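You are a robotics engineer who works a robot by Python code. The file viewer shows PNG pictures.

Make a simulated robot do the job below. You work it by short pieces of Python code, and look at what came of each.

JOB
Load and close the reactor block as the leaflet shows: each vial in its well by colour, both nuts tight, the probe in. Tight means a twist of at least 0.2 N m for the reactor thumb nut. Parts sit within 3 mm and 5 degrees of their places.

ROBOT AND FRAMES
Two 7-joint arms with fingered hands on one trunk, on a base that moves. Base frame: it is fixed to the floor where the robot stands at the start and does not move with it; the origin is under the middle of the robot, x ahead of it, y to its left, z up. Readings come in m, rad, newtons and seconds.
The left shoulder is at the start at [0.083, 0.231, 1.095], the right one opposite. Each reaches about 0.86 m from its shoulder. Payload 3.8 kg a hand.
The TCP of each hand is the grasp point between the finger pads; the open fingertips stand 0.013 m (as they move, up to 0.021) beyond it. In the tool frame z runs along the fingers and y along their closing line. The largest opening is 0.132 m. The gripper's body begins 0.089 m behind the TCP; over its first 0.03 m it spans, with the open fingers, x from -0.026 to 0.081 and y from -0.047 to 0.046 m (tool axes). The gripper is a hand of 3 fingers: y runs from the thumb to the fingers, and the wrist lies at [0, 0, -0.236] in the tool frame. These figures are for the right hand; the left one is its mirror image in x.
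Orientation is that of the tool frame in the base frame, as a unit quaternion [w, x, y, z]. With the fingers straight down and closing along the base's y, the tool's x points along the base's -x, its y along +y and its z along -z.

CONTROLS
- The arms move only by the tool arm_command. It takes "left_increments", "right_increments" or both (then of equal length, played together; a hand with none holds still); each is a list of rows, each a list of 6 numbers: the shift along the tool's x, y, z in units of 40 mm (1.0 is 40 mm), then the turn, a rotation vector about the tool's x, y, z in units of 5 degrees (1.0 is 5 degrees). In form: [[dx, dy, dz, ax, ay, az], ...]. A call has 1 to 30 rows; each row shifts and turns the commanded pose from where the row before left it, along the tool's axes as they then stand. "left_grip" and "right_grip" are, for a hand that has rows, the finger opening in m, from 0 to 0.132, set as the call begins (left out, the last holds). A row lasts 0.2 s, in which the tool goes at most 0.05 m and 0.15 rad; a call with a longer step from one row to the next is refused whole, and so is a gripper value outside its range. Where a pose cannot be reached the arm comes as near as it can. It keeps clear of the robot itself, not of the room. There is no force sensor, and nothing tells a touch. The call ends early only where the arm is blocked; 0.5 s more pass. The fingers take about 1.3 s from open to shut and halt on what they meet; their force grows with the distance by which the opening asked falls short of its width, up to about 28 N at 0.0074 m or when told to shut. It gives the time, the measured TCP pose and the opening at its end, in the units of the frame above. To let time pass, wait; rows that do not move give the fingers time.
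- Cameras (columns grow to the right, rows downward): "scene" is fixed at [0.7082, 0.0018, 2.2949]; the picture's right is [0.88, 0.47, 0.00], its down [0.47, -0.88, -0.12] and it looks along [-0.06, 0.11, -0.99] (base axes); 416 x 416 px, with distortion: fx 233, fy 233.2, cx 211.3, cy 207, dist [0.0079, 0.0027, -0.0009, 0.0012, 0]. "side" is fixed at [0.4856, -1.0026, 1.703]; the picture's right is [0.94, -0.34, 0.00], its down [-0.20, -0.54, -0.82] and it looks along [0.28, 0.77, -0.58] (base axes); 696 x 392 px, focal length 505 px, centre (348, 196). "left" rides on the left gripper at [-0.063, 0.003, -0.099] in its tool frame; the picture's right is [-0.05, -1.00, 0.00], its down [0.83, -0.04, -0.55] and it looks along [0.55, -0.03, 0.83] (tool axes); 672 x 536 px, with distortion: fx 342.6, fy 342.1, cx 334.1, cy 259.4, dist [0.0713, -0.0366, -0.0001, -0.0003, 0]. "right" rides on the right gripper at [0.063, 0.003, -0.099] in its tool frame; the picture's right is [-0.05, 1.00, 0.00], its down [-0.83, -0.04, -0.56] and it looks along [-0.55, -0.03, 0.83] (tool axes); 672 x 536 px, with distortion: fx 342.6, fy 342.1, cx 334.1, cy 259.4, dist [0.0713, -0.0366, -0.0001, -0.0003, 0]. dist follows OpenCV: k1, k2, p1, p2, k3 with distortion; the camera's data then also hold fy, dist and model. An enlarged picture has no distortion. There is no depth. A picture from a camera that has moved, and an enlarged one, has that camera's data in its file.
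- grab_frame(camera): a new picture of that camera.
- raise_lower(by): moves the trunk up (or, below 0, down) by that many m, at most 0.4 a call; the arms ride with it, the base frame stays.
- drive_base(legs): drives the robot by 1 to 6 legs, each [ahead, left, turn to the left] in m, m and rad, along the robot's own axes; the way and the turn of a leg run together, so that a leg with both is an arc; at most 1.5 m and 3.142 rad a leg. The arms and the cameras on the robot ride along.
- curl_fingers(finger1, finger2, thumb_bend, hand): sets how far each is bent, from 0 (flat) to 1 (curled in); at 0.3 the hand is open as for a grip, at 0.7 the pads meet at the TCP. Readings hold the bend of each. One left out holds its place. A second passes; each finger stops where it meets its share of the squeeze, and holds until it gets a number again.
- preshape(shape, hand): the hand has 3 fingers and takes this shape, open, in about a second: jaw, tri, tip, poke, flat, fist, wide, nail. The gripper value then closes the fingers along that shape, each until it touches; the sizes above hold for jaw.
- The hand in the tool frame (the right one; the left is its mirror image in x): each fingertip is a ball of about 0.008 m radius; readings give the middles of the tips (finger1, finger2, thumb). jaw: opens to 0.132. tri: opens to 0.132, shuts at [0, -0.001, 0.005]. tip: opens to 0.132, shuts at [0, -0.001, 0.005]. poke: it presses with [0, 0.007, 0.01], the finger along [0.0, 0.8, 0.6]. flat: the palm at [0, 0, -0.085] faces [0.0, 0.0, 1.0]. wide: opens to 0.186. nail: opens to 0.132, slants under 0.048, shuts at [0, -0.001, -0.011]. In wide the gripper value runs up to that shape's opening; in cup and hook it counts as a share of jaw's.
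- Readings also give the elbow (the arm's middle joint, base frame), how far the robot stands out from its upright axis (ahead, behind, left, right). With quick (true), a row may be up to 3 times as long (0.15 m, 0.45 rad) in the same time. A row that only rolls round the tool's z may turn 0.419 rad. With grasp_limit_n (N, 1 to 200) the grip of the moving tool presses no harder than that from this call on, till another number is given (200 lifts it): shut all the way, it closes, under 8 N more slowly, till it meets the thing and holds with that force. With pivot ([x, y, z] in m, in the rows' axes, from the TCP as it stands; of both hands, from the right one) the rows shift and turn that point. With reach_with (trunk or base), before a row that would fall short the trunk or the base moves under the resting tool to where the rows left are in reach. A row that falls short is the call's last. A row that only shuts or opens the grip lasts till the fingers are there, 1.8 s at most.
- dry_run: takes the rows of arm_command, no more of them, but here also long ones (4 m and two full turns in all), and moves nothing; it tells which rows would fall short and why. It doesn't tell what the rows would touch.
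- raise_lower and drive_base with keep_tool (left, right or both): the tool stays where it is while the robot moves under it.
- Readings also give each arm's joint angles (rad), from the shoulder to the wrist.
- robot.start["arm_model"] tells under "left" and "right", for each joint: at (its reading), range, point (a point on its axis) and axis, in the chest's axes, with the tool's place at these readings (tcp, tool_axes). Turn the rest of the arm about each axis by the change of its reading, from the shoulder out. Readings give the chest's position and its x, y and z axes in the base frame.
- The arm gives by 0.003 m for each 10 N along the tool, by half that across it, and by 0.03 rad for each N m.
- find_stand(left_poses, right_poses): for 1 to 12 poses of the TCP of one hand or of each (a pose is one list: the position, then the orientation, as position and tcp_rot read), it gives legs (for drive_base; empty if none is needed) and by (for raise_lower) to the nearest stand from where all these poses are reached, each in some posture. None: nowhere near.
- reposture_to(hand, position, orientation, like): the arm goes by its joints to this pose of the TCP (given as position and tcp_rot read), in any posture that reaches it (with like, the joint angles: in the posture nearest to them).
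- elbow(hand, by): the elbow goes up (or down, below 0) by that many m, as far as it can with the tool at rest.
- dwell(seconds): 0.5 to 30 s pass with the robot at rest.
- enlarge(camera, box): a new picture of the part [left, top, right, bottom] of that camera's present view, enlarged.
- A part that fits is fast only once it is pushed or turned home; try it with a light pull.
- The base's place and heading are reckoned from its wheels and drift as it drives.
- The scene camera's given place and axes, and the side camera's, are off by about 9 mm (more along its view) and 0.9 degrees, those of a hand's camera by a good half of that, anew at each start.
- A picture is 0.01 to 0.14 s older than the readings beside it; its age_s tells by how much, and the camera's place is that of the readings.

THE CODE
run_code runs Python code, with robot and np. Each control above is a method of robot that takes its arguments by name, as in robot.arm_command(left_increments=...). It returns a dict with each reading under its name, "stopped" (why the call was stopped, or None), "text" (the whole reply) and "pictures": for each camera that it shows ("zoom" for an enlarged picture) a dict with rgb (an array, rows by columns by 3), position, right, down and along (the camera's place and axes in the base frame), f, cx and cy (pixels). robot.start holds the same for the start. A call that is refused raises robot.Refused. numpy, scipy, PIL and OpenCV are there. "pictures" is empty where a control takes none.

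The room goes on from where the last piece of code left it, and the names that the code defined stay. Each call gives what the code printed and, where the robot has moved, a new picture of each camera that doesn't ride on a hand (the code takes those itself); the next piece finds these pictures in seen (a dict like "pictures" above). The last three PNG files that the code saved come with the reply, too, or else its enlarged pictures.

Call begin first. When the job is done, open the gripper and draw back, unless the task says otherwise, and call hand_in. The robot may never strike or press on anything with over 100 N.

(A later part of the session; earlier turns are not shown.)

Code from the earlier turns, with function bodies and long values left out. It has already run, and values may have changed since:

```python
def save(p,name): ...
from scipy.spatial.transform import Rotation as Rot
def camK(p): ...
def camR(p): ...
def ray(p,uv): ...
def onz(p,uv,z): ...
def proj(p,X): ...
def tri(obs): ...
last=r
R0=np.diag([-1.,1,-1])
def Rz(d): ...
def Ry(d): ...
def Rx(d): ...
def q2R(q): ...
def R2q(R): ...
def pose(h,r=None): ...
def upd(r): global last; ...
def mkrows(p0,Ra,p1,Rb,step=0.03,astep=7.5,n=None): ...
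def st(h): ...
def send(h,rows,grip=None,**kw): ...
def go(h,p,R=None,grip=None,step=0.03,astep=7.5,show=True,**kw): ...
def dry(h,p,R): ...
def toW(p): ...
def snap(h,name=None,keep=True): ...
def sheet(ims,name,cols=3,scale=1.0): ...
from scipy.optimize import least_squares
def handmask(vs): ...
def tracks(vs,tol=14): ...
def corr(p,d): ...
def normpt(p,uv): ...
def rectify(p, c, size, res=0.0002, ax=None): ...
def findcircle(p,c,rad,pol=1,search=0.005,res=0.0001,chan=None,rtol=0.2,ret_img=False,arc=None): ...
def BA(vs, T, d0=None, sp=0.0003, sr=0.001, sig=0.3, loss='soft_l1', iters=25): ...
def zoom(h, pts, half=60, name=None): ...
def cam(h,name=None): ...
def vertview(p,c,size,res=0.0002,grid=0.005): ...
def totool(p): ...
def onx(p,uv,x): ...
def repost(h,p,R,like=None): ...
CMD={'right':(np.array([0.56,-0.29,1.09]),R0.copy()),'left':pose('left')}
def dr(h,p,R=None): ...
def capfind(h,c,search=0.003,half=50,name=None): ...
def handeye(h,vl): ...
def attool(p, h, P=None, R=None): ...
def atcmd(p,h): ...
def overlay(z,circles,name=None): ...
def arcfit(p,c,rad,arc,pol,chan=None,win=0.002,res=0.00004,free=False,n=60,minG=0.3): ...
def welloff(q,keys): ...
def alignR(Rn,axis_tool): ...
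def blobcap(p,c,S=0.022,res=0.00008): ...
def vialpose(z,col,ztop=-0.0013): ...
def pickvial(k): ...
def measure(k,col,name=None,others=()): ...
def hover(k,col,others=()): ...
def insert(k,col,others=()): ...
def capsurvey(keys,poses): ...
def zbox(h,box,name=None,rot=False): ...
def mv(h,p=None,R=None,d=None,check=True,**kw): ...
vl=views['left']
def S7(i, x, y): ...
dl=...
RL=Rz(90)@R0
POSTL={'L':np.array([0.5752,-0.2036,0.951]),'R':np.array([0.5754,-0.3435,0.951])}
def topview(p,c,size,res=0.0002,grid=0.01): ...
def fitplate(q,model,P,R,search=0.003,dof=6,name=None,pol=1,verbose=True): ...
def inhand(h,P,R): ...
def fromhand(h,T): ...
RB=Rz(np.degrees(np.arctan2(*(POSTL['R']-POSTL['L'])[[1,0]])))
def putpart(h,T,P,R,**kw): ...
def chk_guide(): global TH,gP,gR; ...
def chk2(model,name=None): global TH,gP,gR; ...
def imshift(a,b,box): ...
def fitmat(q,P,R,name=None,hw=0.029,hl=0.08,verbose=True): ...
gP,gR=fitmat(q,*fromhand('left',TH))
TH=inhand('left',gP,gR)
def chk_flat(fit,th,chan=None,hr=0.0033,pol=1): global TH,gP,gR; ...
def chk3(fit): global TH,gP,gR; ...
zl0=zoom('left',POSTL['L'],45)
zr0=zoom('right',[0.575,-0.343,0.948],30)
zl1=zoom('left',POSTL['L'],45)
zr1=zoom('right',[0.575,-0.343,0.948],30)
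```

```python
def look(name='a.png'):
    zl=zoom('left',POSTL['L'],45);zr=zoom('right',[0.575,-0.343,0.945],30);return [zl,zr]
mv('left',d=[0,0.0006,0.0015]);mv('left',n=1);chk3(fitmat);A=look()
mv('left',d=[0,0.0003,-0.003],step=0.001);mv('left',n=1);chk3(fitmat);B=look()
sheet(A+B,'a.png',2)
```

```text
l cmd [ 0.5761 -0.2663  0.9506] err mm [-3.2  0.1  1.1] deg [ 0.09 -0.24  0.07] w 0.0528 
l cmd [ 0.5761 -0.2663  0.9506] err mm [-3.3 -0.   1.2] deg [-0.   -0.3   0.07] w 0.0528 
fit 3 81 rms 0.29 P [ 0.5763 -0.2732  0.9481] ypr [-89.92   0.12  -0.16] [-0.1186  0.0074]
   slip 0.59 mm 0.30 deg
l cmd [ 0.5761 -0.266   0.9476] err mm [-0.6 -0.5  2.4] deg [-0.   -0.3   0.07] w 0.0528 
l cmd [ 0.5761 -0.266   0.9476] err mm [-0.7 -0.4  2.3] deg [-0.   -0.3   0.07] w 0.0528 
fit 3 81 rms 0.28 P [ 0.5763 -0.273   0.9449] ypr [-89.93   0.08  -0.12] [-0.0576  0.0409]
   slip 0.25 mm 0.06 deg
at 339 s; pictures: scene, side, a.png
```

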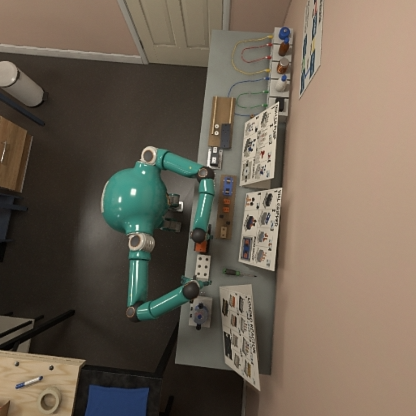

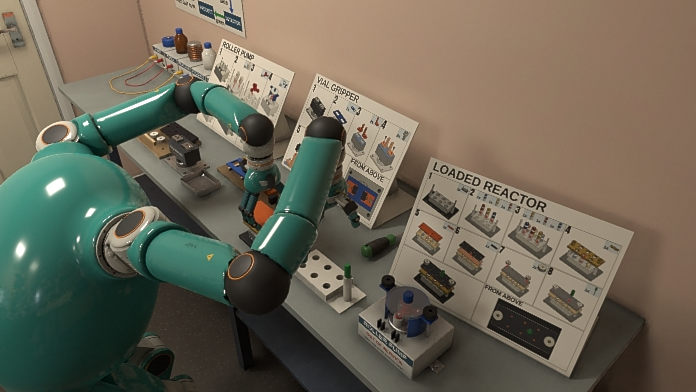

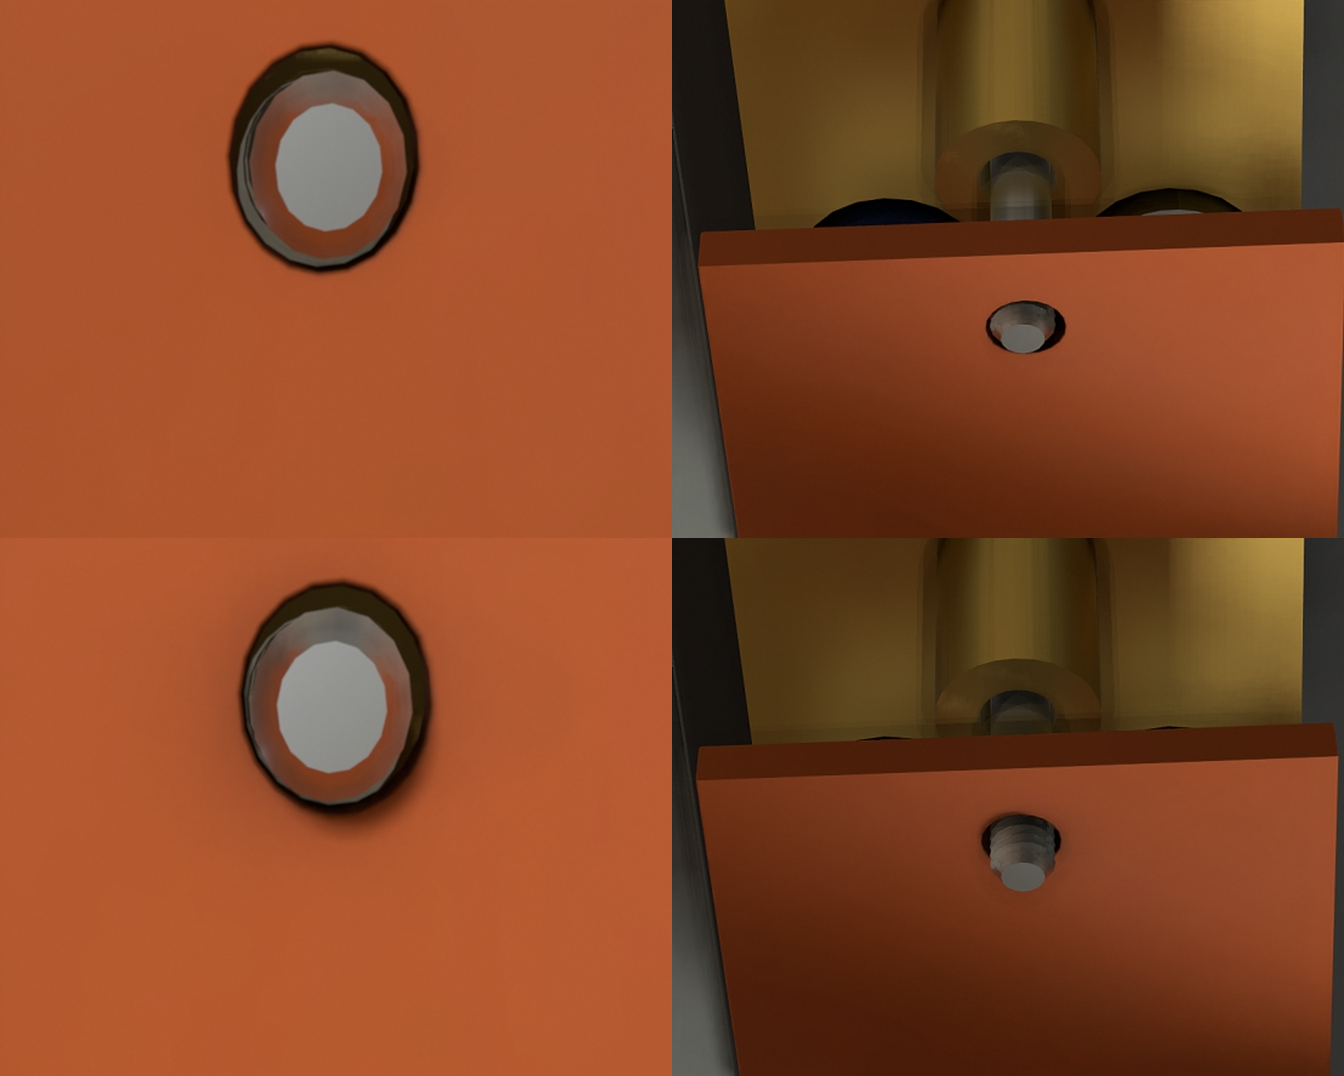

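```python
for dz,dv in ((0.002,-0.0002),(0.003,0),(0.002,0),(0.001,0)):
    mv('left',d=[0,dv,-dz],step=0.001);s,a=chk3(fitmat)
    if s>0.5 or a>0.8 or pose('left')[0][2]-CMD['left'][0][2]>0.0032: break
B=look();sheet(B,'a.png',2)
```

```text
l cmd [ 0.5761 -0.2662  0.9456] err mm [-1.1 -0.7  2.7] deg [-0.   -0.3   0.07] w 0.0528 
fit 2 79 rms 0.26 P [ 0.5763 -0.2732  0.9429] ypr [-89.92   0.1   -0.03] [-0.0641  0.0585]
   slip 0.06 mm 0.09 deg
l cmd [ 0.5761 -0.2662  0.9426] err mm [-1.2  0.6  1.8] deg [-0.   -0.3   0.07] w 0.0528 
fit 2 79 rms 0.27 P [ 0.5762 -0.2732  0.9399] ypr [-89.92   0.09   0.06] [-0.0662  0.0681]
   slip 0.03 mm 0.10 deg
l cmd [ 0.5761 -0.2662  0.9406] err mm [-1.1 -0.8  2.2] deg [-0.   -0.3   0.07] w 0.0528 
fit 3 79 rms 0.39 P [ 0.5763 -0.2732  0.938 ] ypr [-89.92   0.03   0.06] [-0.0692  0.0139]
   slip 0.06 mm 0.06 deg
l cmd [ 0.5761 -0.2662  0.9396] err mm [-1.3 -0.8  3.2] deg [-0.   -0.3   0.07] w 0.0528 
fit 3 78 rms 0.32 P [ 0.5762 -0.2731  0.937 ] ypr [-89.91   0.04   0.08] [-0.0856  0.0062]
   slip 0.07 mm 0.03 deg
at 342 s; pictures: scene, side, a.png
```

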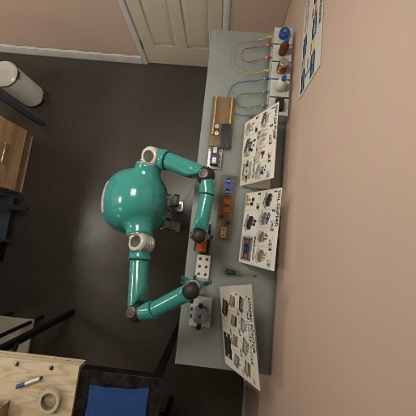

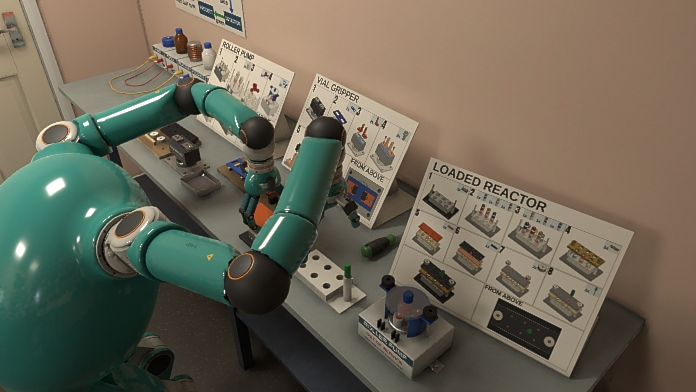

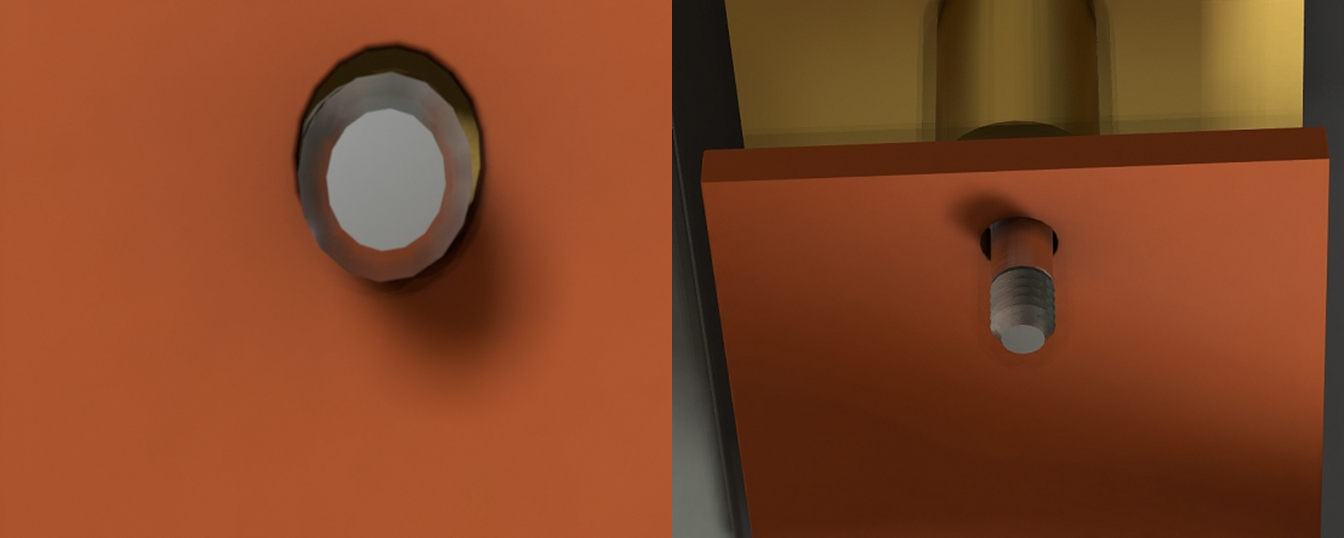

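```python
mv('left',d=[0,0,-0.001]);zr0=zoom('right',[0.575,-0.343,0.94],40)
mv('left',grip=0.072);mv('left',n=1);zr1=zoom('right',[0.575,-0.343,0.94],40)
mv('left',d=[0,0,0.03],step=0.01,show=False)
mv('left',[0.575,-0.24,1.0],RL);mv('left',n=1)
p=cam('left');q=atcmd(p,'left');fitmat(q,np.array([0.5755,-0.2735,0.937]),RB)
sheet([zr0,zr1,p],'a.png',2)
mv('left',[0.575,-0.20,1.04],RL,show=False)
mv('left',[0.60,0.10,1.04],RL,show=False)
mv('left',[0.63,0.36,1.02],RL,show=False)
mv('left',[0.645,0.385,0.99],RL,grip=0.10);mv('left',n=1);st('left')
L1=cam('left','b.png');L1=atcmd(L1,'left')
mv('left',[0.645,0.46,0.96],RL);mv('left',n=1)
L2=zoom('left',[0.64,0.42,0.885],110,'c.png');L2=atcmd(L2,'left')
```

```text
l cmd [ 0.5761 -0.2662  0.9386] err mm [-0.8  0.4  3.2] deg [-0.   -0.3   0.07] w 0.0528 
l cmd [ 0.5761 -0.2662  0.9386] err mm [-0.9  0.2  3.4] deg [-0.   -0.3   0.07] w 0.0715 
l cmd [ 0.5761 -0.2662  0.9386] err mm [-0.9  0.2  3.4] deg [-0.   -0.3   0.07] w 0.0715 
l cmd [ 0.575 -0.24   1.   ] err mm [-1.4 -1.3  3.3] deg [-0.1  -0.06  0.08] w 0.0718 
l cmd [ 0.575 -0.24   1.   ] err mm [-1.2 -1.6  3. ] deg [-0.1  -0.06  0.08] w 0.0718 
fit 2 91 rms 0.32 P [ 0.577  -0.2716  0.9351] ypr [-89.7    0.78  -0.11] [0.0308 0.019 ]
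l cmd [0.645 0.385 0.99 ] err mm [ 1.1 -0.4  2.5] deg [0.   0.   0.08] w 0.0991 
l cmd [0.645 0.385 0.99 ] err mm [-0.7  0.1  0.3] deg [-0.1  -0.06  0.08] w 0.0995 
left p [0.6443 0.3851 0.9903] yaw,pitch,roll [90.08 -0.06 -0.1 ] w 0.0995 q [1.833, 1.85, -1.138, 1.628, -1.292, 1.751, 0.271] t 352.8
l cmd [0.645 0.46  0.96 ] err mm [-0.6 -0.8  1.1] deg [0.   0.   0.08] w 0.0995 
l cmd [0.645 0.46  0.96 ] err mm [-0.6 -0.6  1.2] deg [ 0.06 -0.1   0.08] w 0.0995
at 354 s; pictures: scene, side, a.png, b.png, c.png
```

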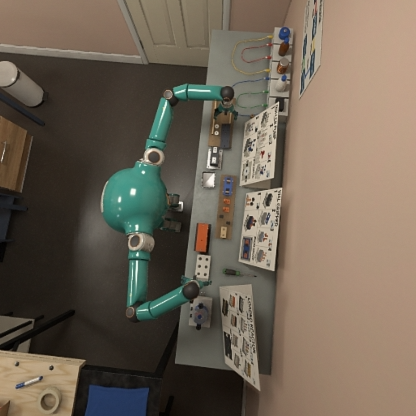

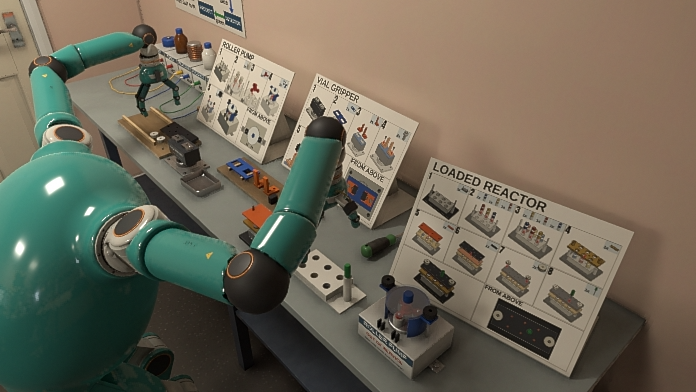

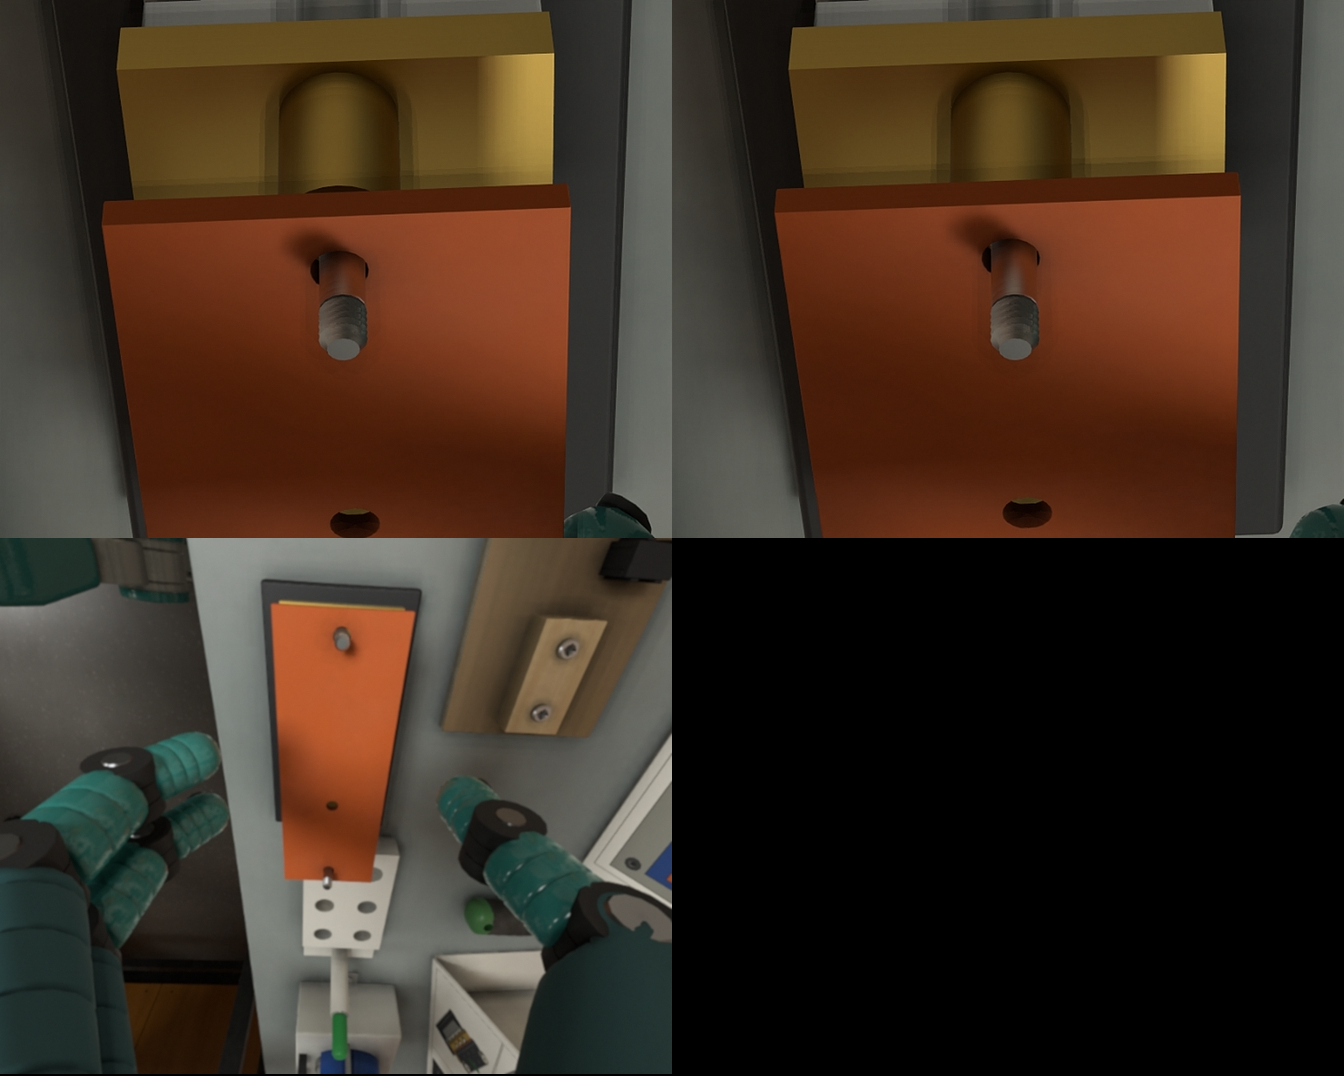

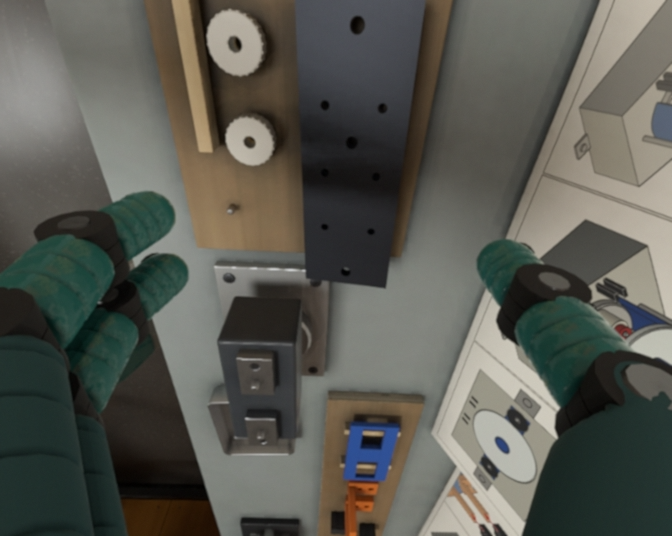

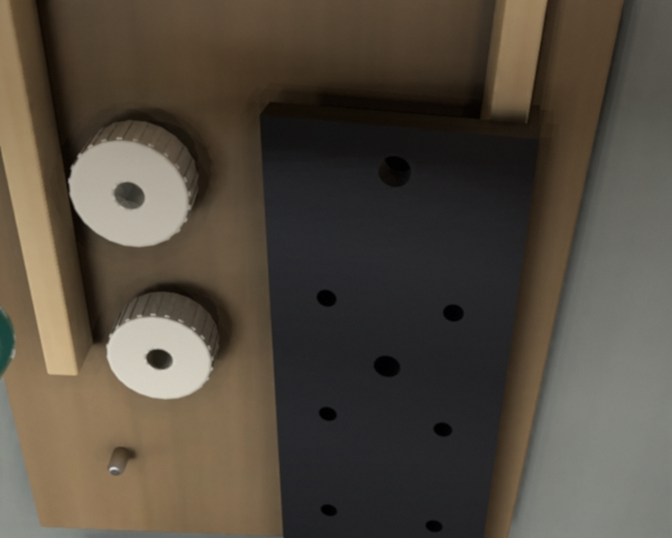

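```python
def inframe(q,P,R):
    c=dict(q);c['position']=R.T@(q['position']-P)
    for k in('right','down','along'): c[k]=R.T@q[k]
    return c
def fitplate(q,model,P,R,search=0.003,dof=6,name=None,pol=1,verbose=True,minl=0.6):
    for rnd in range(3):
        obs=[];c=inframe(q,P,R);rs=[]
        for m,rad in model:
            uv=proj(c,np.array(m,float))
            if not(5<uv[0]<q['rgb'].shape[1]-5 and 5<uv[1]<q['rgb'].shape[0]-5): continue
            f=findcircle(c,m,rad,pol=pol,search=search if rnd==0 else 0.0012,res=0.0001,rtol=0.3 if rad<0.005 else 0.1)
            if f and f['inl']>minl and abs(f['r']-rad)<0.0006: obs.append((np.array(m),f['uv']));rs.append(round(f['r']*1000,2))
        M=np.array([o[0] for o in obs]);U=np.array([o[1] for o in obs])
        def un(x): return P+x[:3],Rot.from_rotvec(x[3:]).as_matrix()@R
        def f(x):
            p,r=un(x);return (proj(q,p+M@r.T)-U).ravel()
        s=least_squares(f,np.zeros(6),x_scale=0.001,loss='soft_l1',f_scale=0.4);P,R=un(s.x)
    if verbose: print('fit',len(obs),'pts rms px',np.sqrt(np.mean(s.fun**2)).round(2),'P',P,'ypr',Rot.from_matrix(R).as_euler('ZYX',degrees=True).round(2),np.array(rs) if verbose==2 else '')
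    if name: overlay(inframe(q,P,R),[(m,rad,(0,255,0)) for m,rad in model],name)
    return P,R
for a,b in [((325,105),(326,298)),((382,108),(453,313)),((324,173),(328,414)),((376,176),(442,429)),((327,227),(329,510)),((371,231),(434,526)),((352,143),(387,366)),((357,25),(394,171))]:
    print(tri([(L1,a),(L2,b)]))
LP=[((x,y,0),0.002) for x in(-0.036,0,0.036) for y in(-0.015,0.015)]+[((0.018,0,0),0.003),((-0.07,0,0),0.0033),((0.07,0,0),0.0033)]
for q in (L1,L2,corr(vl[13],dl),corr(vl[1],dl)):
    try: lP,lR=fitplate(q,LP,np.array([0.654,0.379,0.8932]),Rz(92.2)@Rx(-12),verbose=2,name='a.png')
    except Exception as ex: print(ex)
```

```text
(array([0.6387, 0.4138, 0.8888]), [0.0004195098938416887, 0.0004195098938415574])
(array([0.668 , 0.4149, 0.8941]), [0.00024367728793809915, 0.0002436772879380461])
(array([0.6398, 0.3774, 0.8885]), [8.961295064866724e-05, 8.961295064865536e-05])
(array([0.6692, 0.3796, 0.8946]), [0.00040030190128693526, 0.0004003019012870243])
(array([0.6422, 0.3421, 0.8892]), [0.0010811456396536468, 0.0010811456396533404])
(array([0.6706, 0.3441, 0.8951]), [0.0003174410799609701, 0.0003174410799611346])
(array([0.6542, 0.396 , 0.8909]), [0.000427558986718452, 0.0004275589867184506])
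(array([0.6521, 0.4481, 0.8907]), [0.00033774819719109507, 0.0003377481971909355])
fit 9 pts rms px 0.07 P [0.6549 0.3782 0.8904] ypr [92.01  0.24 -9.48] [2.02 1.96 2.25 2.23 2.23 2.16 3.13 2.96 3.34]
fit 8 pts rms px 0.13 P [0.6543 0.3782 0.8911] ypr [92.07  0.19 -9.83] [2.35 2.31 2.34 2.38 2.36 2.43 3.24 3.49]
fit 6 pts rms px 0.09 P [0.6546 0.3782 0.8913] ypr [ 92.51  -0.23 -10.25] [2.03 2.   1.95 2.   2.96 3.14]
fit 9 pts rms px 0.09 P [0.6535 0.379  0.8931] ypr [92.14  0.33 -9.89] [1.98 1.9  2.   1.96 1.89 1.84 2.83 3.1  3.07]
at 354 s; pictures: a.png
```

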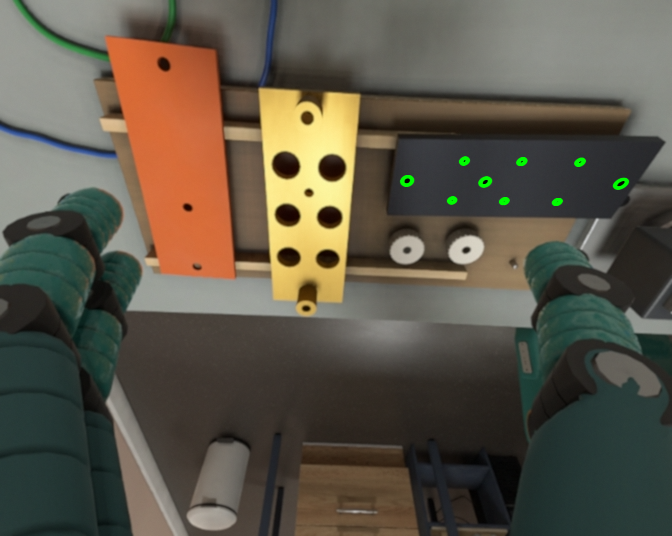

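```python
for n,a,b in [('boardcorner',(198,247),(42,526)),('railend',(198,152),(48,375)),('railend2',(214,152),(78,375)),('nut1',(235,44),(128,195)),('nut2',(248,143),(159,359)),('peg',(230,211),(115,469))]:
    print(n,*tri([(L1,a),(L2,b)]))
print('vg',tri([(L1,(255,387)),(corr(vl[0],dl),(0,0))])[0] if 0 else '')
print(tri([(L1,(256,387)),(corr(vl[5],dl),((1297-940)/0.7,(538-375)/0.7))]))
lP,lR=fitplate(L2,LP,np.array([0.654,0.379,0.891]),Rz(92.2)@Rx(-10))
c=inframe(L2,lP,lR)
for uv in((261,116),(540,138)): print('corner',onz(c,uv,0))
for t in (0.006,0.008): print(t,onz(c,(270,101),-t))
mv('left',[0.645,0.40,1.0],RL,show=False)
mv('left',[0.645,0.38,1.0],R0,grip=0.07);st('left')
RLd=Rz(2.1)@Ry(-7)@Rz(-90)@R0
print(RLd)
print(dr('left',[0.645,0.372,0.97],RLd))
```

```text
boardcorner [0.5506 0.3106 0.8725] [0.0004301935962101397, 0.0004301935962100617]
railend [0.568  0.3841 0.8862] [4.271233479271201e-05, 4.271233479270706e-05]
railend2 [0.5764 0.3849 0.8865] [0.0006606474687730511, 0.0006606474687729288]
nut1 [0.5946 0.4373 0.8872] [0.0005372845897534408, 0.0005372845897533713]
nut2 [0.5967 0.3911 0.8863] [2.452684712291172e-05, 2.452684712295062e-05]
peg [0.5791 0.3447 0.8795] [0.00031710940584869904, 0.0003171094058484967]
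vg 
(array([0.603 , 0.2535, 0.9456]), [0.0002280061934060282, 0.00022800619340615174])
fit 8 pts rms px 0.12 P [0.6543 0.3782 0.8911] ypr [92.07  0.21 -9.84] 
corner [ 0.0797  0.0285 -0.    ]
corner [ 0.0802 -0.029   0.    ]
0.006 [ 0.0808  0.0282 -0.006 ]
0.008 [ 0.08    0.0288 -0.008 ]
l cmd [0.645 0.38  1.   ] err mm [-1.1  0.8  1.7] deg [ 0.09 -0.13 -0.2 ] w 0.07 
left p [0.6439 0.3808 1.0017] yaw,pitch,roll [-0.2  -0.13  0.09] w 0.07 q [1.847, 1.841, -1.122, 1.63, -1.293, 1.777, -1.286] t 358.1
[[-0.0366  0.9919  0.1218]
 [ 0.9993  0.0364  0.0045]
 [-0.      0.1219 -0.9925]]
every row is in reach
left fingertips at the last pose, as now bent (base frame): [[0.498, 0.596, 0.972], [0.489, 0.618, 0.972], [0.415, 0.571, 0.962]]
at 358 s; pictures: scene, side
```

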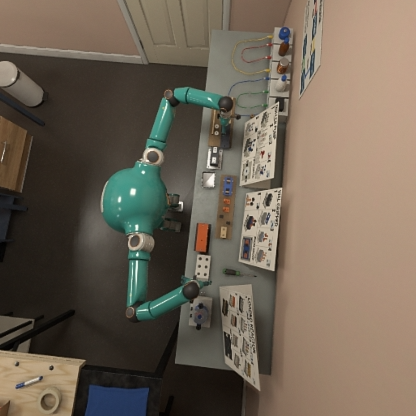

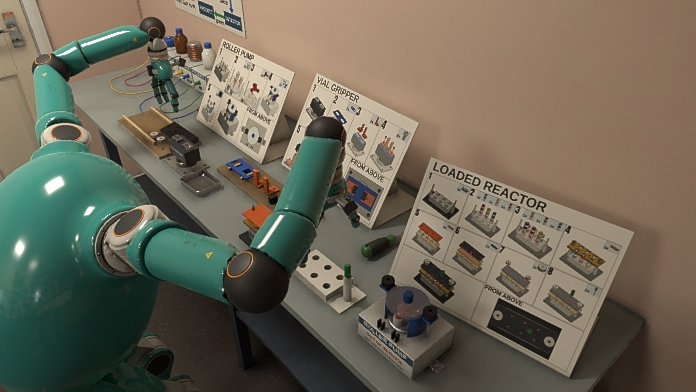

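```python
for zt in (0.8865,):
    t=onz(L2,(78,375),zt);print(t,[(z_,onz(L2,(92,345),z_).round(4)) for z_ in (0.8725,0.8745,0.8765)])
# tool frame in lid frame: x along lid x, y = -lid y, z = -lid z
TLID=np.diag([1.,-1,-1])
def lidgrasp(P,R,up=0):
    Rt=R@TLID;return P+R@np.array([-0.0065,0,0.0020+up]),Rt
pg,Rg=lidgrasp(lP,lR,0.06);print(pg,Rg)
mv('left',pg,Rg,grip=0.066);mv('left',n=1);st('left')
q=atcmd(cam('left'),'left');lP,lR=fitplate(q,LP,lP,lR,name='a.png')
pg,Rg=lidgrasp(lP,lR,0.022);print(dr('left',*lidgrasp(lP,lR)))
mv('left',pg,Rg,step=0.012);mv('left',n=1);st('left')
q=atcmd(cam('left'),'left');lP,lR=fitplate(q,LP,lP,lR,name='b.png');print(last['left_fingertips'])
```

```text
[0.5757 0.3848 0.8865] [(0.8725, array([0.5752, 0.3839, 0.8725])), (0.8745, array([0.576 , 0.3854, 0.8745])), (0.8765, array([0.5768, 0.387 , 0.8765]))]
[0.6439 0.3715 0.9522] [[-0.0361  0.9846  0.1709]
 [ 0.9993  0.0361  0.0026]
 [-0.0036  0.1709 -0.9853]]
l cmd [0.6439 0.3715 0.9522] err mm [-0.1  0.5  1.9] deg [ 0.13 -0.18 -0.08] w 0.0663 
l cmd [0.6439 0.3715 0.9522] err mm [-0.2  0.7  2. ] deg [ 0.21 -0.11  0.09] w 0.0663 
left p [0.6437 0.3722 0.9542] yaw,pitch,roll [-87.81  -9.95   0.37] w 0.0663 q [1.676, 1.991, -1.124, 1.868, -1.307, 1.41, -2.766] t 361.0
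fit 9 pts rms px 0.06 P [0.6536 0.3792 0.8904] ypr [92.07  0.65 -9.77] 
every row is in reach
left fingertips at the last pose, as now bent (base frame): [[0.506, 0.599, 0.897], [0.495, 0.621, 0.896], [0.425, 0.576, 0.883]]
l cmd [0.6498 0.3728 0.9141] err mm [-1.1 -0.5  2. ] deg [ 0.04 -0.31  0.14] w 0.0663 
l cmd [0.6498 0.3728 0.9141] err mm [-1.5 -0.3  2.3] deg [ 0.04 -0.31  0.14] w 0.0663 
left p [0.6483 0.3725 0.9164] yaw,pitch,roll [-87.77 -10.1   -0.23] w 0.0663 q [1.609, 1.976, -1.171, 1.878, -1.333, 1.295, -2.763] t 362.4
fit 9 pts rms px 0.06 P [0.6543 0.3801 0.8904] ypr [91.94  0.51 -9.66] 
[[-0.0119, 0.0417, 0.0053], [0.0117, 0.0409, 0.0047], [-0.0002, -0.0421, 0.004]]
at 362 s; pictures: scene, side, a.png, b.png
```

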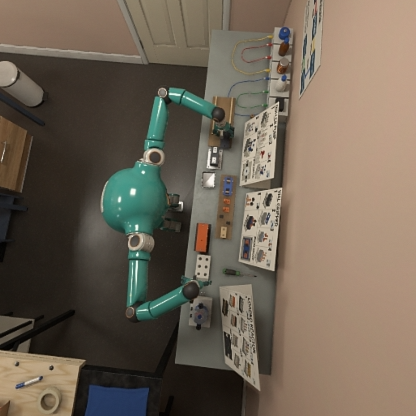

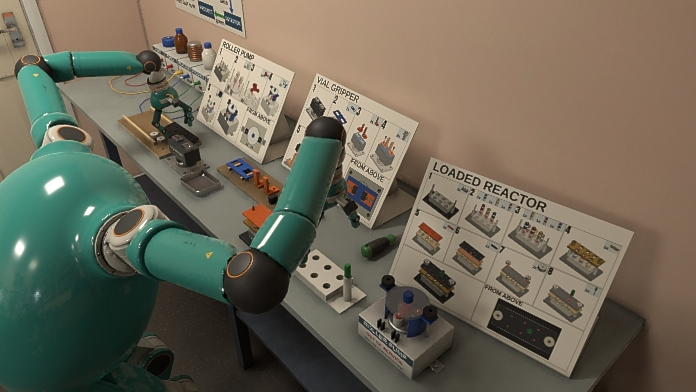

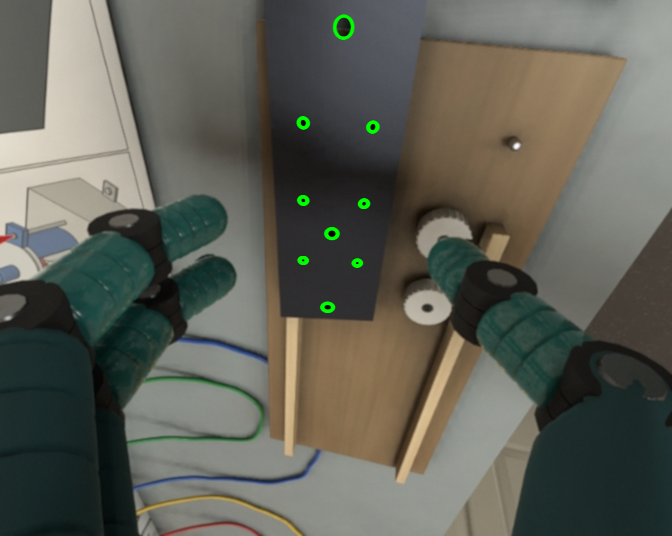

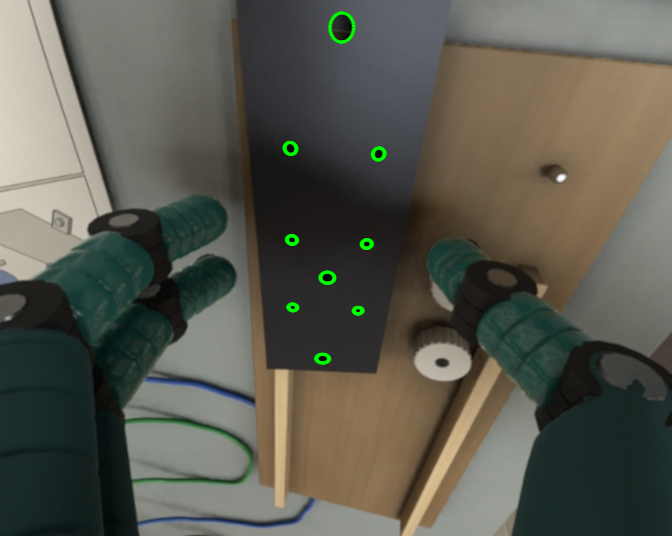

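```python
def lidgrasp(P,R,up=0):
    Rt=R@TLID;return P+R@np.array([-0.0070,0,0.0020+up]),Rt
mv('left',*lidgrasp(lP,lR,0.008),step=0.005,grip=0.064);mv('left',n=1)
q=atcmd(cam('left'),'left');lP,lR=fitplate(q,LP,lP,lR)
mv('left',*lidgrasp(lP,lR,0.0005),step=0.003)
q=atcmd(cam('left','a.png'),'left');lP,lR=fitplate(q,LP,lP,lR);print(inhand('left',lP,lR)[0]*1000)
mv('left',grip=0.0,grasp_limit_n=20);mv('left',n=2);print(last['left_fingertips'])
q=atcmd(cam('left'),'left');gP,gR=fitplate(q,LP,lP,lR);TH=inhand('left',gP,gR);print(TH[0]*1000)
mv('left',d=[0,0,0.015],step=0.004);mv('left',n=2)
q=atcmd(cam('left'),'left');gP,gR=fitplate(q,LP,*fromhand('left',TH),name='b.png');TH=inhand('left',gP,gR);print(TH[0]*1000)
```

```text
l cmd [0.6528 0.3731 0.9003] err mm [-0.5 -0.8  1.6] deg [ 0.05 -0.36 -0.23] w 0.0632 
l cmd [0.6528 0.3731 0.9003] err mm [-0.7 -0.9  1.7] deg [ 0.05 -0.36 -0.23] w 0.0635 
fit 9 pts rms px 0.03 P [0.6541 0.3797 0.8906] ypr [92.36  0.39 -9.65] 
l cmd [0.6539 0.3727 0.8932] err mm [-1.6 -0.6  1.6] deg [-0.18 -0.28 -0.15] w 0.0635 
fit 9 pts rms px 0.05 P [0.6546 0.3796 0.8907] ypr [92.25  0.28 -9.72] 
[6.84   0.4997 2.5208]
l cmd [0.6539 0.3727 0.8932] err mm [-0.4 -0.3  1. ] deg [-0.18 -0.28 -0.15] w 0.0525 
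l cmd [0.6539 0.3727 0.8932] err mm [-0.4 -0.3  1. ] deg [-0.18 -0.28 -0.15] w 0.0525 
[[-0.0127, 0.0337, 0.0044], [0.012, 0.0334, 0.0046], [-0.0009, -0.0342, 0.004]]
fit 9 pts rms px 0.06 P [0.654  0.3793 0.8913] ypr [92.24  0.26 -9.25] 
[ 6.5646 -0.0033  1.8613]
l cmd [0.6539 0.3727 0.9082] err mm [-0.7  0.1  1.8] deg [-0.27 -0.34 -0.16] w 0.0525 
l cmd [0.6539 0.3727 0.9082] err mm [-0.8  0.3  2. ] deg [-0.27 -0.34 -0.16] w 0.0525 
fit 9 pts rms px 0.05 P [0.654  0.3793 0.9062] ypr [92.13  0.86 -9.29] 
[ 6.5631 -0.0027  1.9639]
at 368 s; pictures: scene, side, a.png, b.png
```

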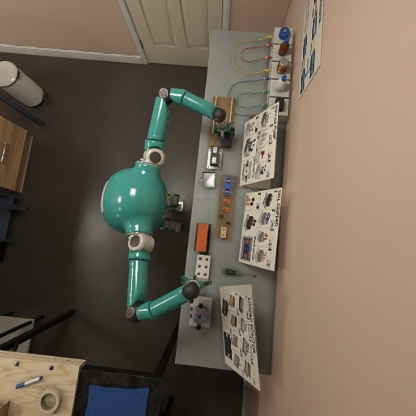

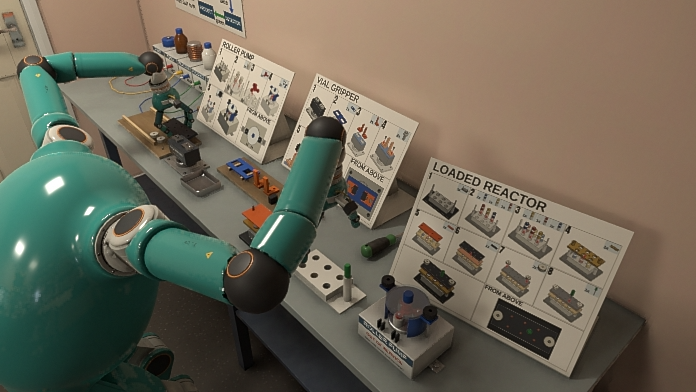

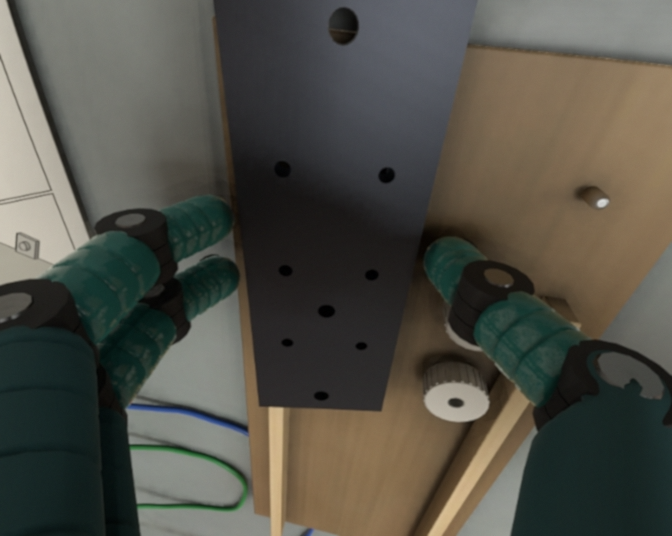

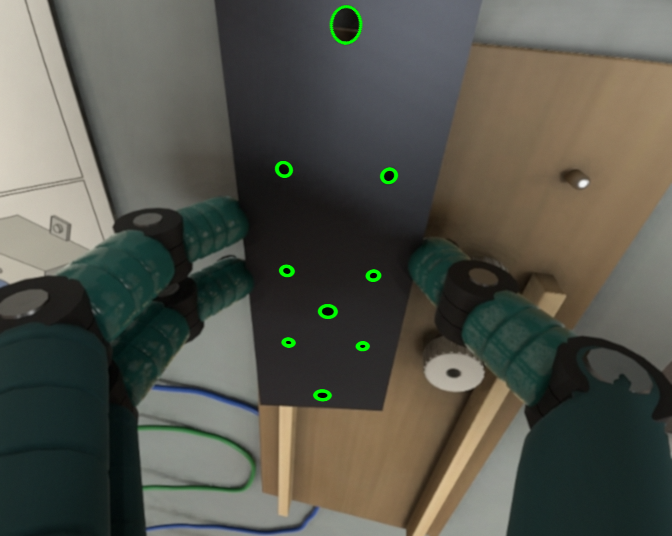

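```python
mv('left',d=[0,0.005,0.04],step=0.012,show=False)
mv('left',[0.635,0.38,1.0],Rz(-85)@R0,step=0.015,astep=4,show=False)
chk3(lambda q,P,R:fitplate(q,LP,P,R))
mv('left',[0.61,0.34,1.02],R0,step=0.02,astep=6,show=False)
mv('left',[0.59,0.10,1.02],RL,step=0.02,astep=6,show=False)
mv('left',[0.575,-0.24,1.0],RL,step=0.025)
fitlid=lambda q,P,R:fitplate(q,LP,P,R,search=0.0015,minl=0.5)
chk3(fitlid);print(TH[0]*1000)
CEN=np.array([0.5758,-0.2732,0.951])
putpart('left',TH,[CEN[0],CEN[1],0.950+0.008+0.009],RB,step=0.012);mv('left',n=1)
chk_flat(fitlid,0.008,None,hr=0.0035)
```

```text
fit 9 pts rms px 0.13 P [0.6345 0.3866 0.9979] ypr [94.9   0.71  0.42] 
   slip 0.19 mm 0.22 deg
l cmd [ 0.575 -0.24   1.   ] err mm [-1.5 -0.1  2.2] deg [ 0.19 -0.29 -0.17] w 0.0522 
fit 8 pts rms px 0.33 P [ 0.5752 -0.2469  0.9976] ypr [-90.18   1.65   0.36] 
   slip 0.43 mm 0.94 deg
[ 6.8525 -0.1756  2.439 ]
l cmd [ 0.5756 -0.2663  0.9692] err mm [-1.9 -1.1  2.8] deg [-0.01 -0.37  0.08] w 0.0522 
l cmd [ 0.5756 -0.2663  0.9692] err mm [-1.9 -1.   2.9] deg [-0.01 -0.37  0.08] w 0.0522 
fit 9 pts rms px 0.17 P [ 0.5758 -0.2728  0.9673] ypr [-89.86  -0.09  -0.07] 
L post-hole [  1.1836  -0.0028 -16.1584] 1.0 0.0019348110440631856
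R hole [ 0.574  -0.3407  0.9674] 0.19444444444444445 0.003735178679932528 post-hole [  1.112   -1.6084 -16.3799]
at 382 s; pictures: scene, side, b.png, c.png
```

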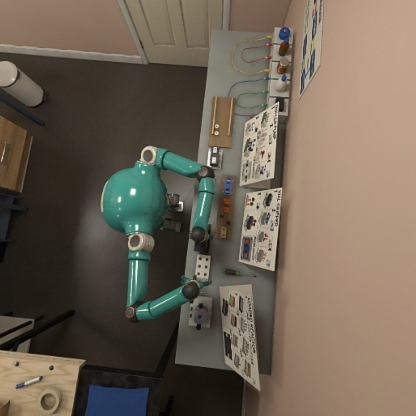

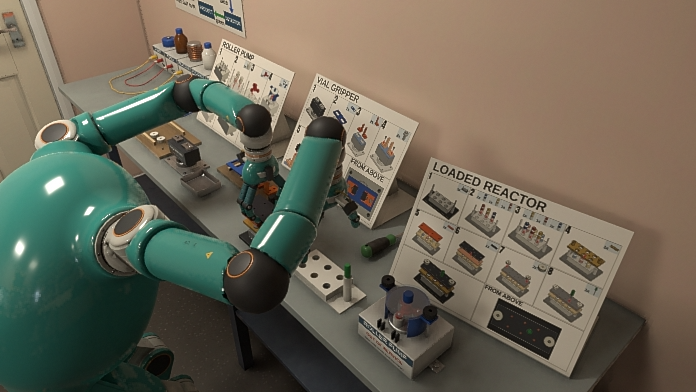

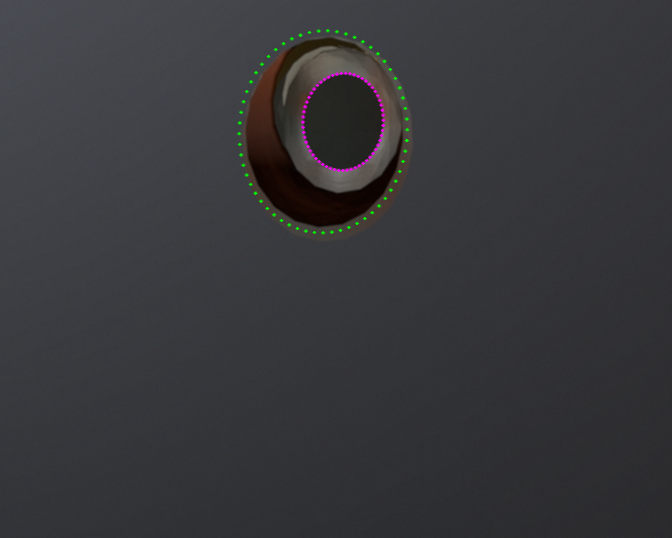

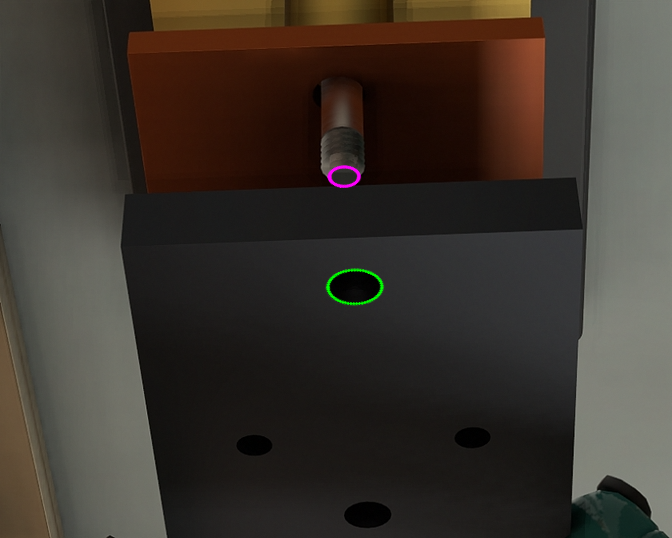

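```python
mv('left',d=[0.0009,0.0,-0.007],step=0.003);mv('left',n=1)
chk_flat(fitlid,0.008,None,hr=0.0036)
```

```text
l cmd [ 0.5765 -0.2663  0.9622] err mm [-1.5  0.9  2.9] deg [-0.01 -0.37  0.08] w 0.0522 
l cmd [ 0.5765 -0.2663  0.9622] err mm [-1.5  0.9  3. ] deg [-0.01 -0.37  0.08] w 0.0522 
fit 9 pts rms px 0.17 P [ 0.5767 -0.2729  0.9602] ypr [-89.86  -0.08  -0.03] 
L post-hole [-0.1936 -0.8399 -9.0872] 0.875 0.00194425437918993
R hole [ 0.5755 -0.3396  0.9603] 0.4583333333333333 0.00359702644549818 post-hole [-0.4268 -2.7128 -9.2815]
at 383 s; pictures: scene, side, b.png, c.png
```

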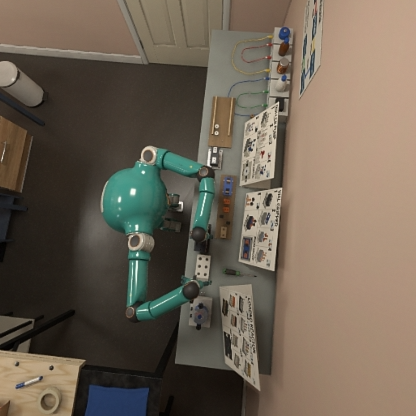

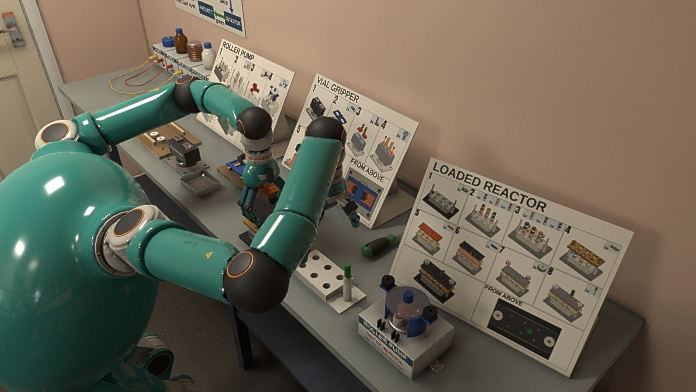

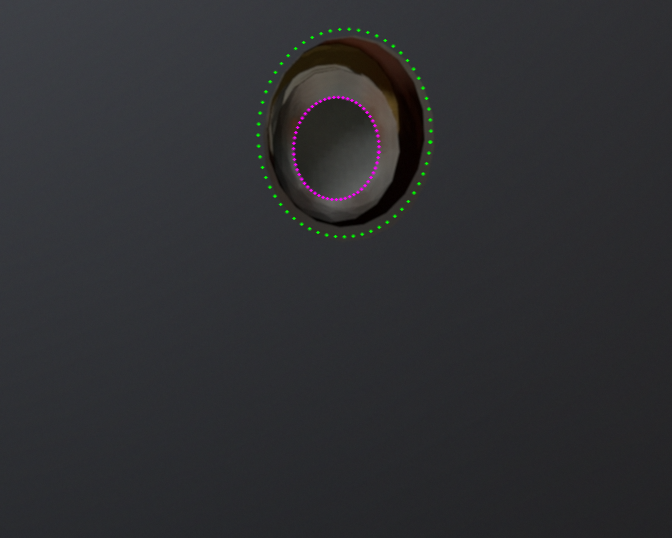

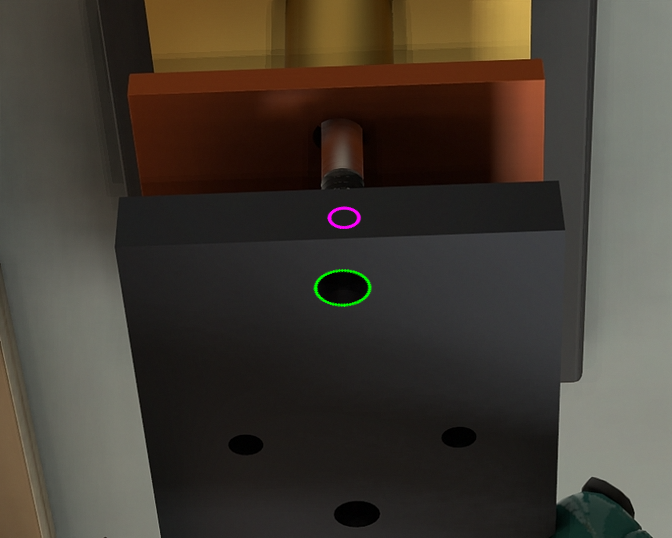

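```python
def postoff():
    z=zoom('left',POSTL['L'],50);zq=atcmd(z,'left');hL=gP+gR@np.array([-0.07,0,0])
    best=None
    for pol in (1,-1):
        f=findcircle(zq,[hL[0],hL[1],0.949],0.00196,pol=pol,search=0.0012,res=0.00003,rtol=0.12)
        if f and abs(f['r']-0.00196)<0.00015 and (best is None or f['inl']>best['inl']): best=f
    im=overlay(zq,[(hL,0.0036,(0,255,0))]+([(best['c'],0.00196,(255,0,255))] if best else []))
    return (None if best is None else (best['c']-hL)*[1,1,0]),im
e=np.array([-0.0003,-0.0007,0]);ims=[]
for dz in (0.003,0.003,0.003,0.003,0.003):
    mv('left',d=0.5*e+[0,0,-dz],step=0.0015);s,a=chk3(fitlid)
    e,im=postoff();ims.append(im[:330,170:500]);print('   post-hole',None if e is None else e*1000)
    if e is None: e=np.zeros(3)
    if s>0.6 or pose('left')[0][2]-CMD['left'][0][2]>0.0048: break
sheet(ims,'b.png',3);zr=zoom('right',[0.575,-0.343,0.945],40,'c.png')
```

```text
l cmd [ 0.5764 -0.2666  0.9592] err mm [-1.9  0.3  2.2] deg [-0.01 -0.37  0.08] w 0.0522 
fit 9 pts rms px 0.14 P [ 0.5765 -0.2731  0.9573] ypr [-89.86  -0.05  -0.08] 
   slip 0.18 mm 0.06 deg
   post-hole [ 0.7855 -0.9579 -0.    ]
l cmd [ 0.5768 -0.2671  0.9562] err mm [-1.5  0.4  2.4] deg [-0.01 -0.37  0.08] w 0.0522 
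fit 9 pts rms px 0.19 P [ 0.5769 -0.2736  0.9542] ypr [-89.86  -0.11  -0.02] 
   slip 0.10 mm 0.08 deg
   post-hole [-0.403  -0.4686 -0.    ]
l cmd [ 0.5765 -0.2673  0.9532] err mm [-0.9  2.3  2.4] deg [-0.01 -0.37  0.08] w 0.0522 
fit 9 pts rms px 0.18 P [ 0.5767 -0.2738  0.9513] ypr [-89.79   0.     0.08] 
   slip 0.03 mm 0.17 deg
   post-hole [-0.439  -0.4207 -0.    ]
l cmd [ 0.5763 -0.2676  0.9502] err mm [-2.8  1.6  3.3] deg [-0.01 -0.37  0.08] w 0.0522 
fit 8 pts rms px 0.09 P [ 0.5765 -0.2743  0.948 ] ypr [-89.91  -0.18  -0.07] 
   slip 0.38 mm 0.26 deg
   post-hole [ 0.3186 -0.1713  0.    ]
l cmd [ 0.5765 -0.2676  0.9472] err mm [-1.9 -0.1  2.2] deg [-0.01 -0.37  0.08] w 0.0522 
fit 8 pts rms px 0.23 P [ 0.5767 -0.274   0.9454] ypr [-89.85   0.24  -0.05] 
   slip 0.59 mm 0.43 deg
   post-hole [0.2003 0.2504 0.    ]
at 388 s; pictures: scene, side, b.png, c.png
```

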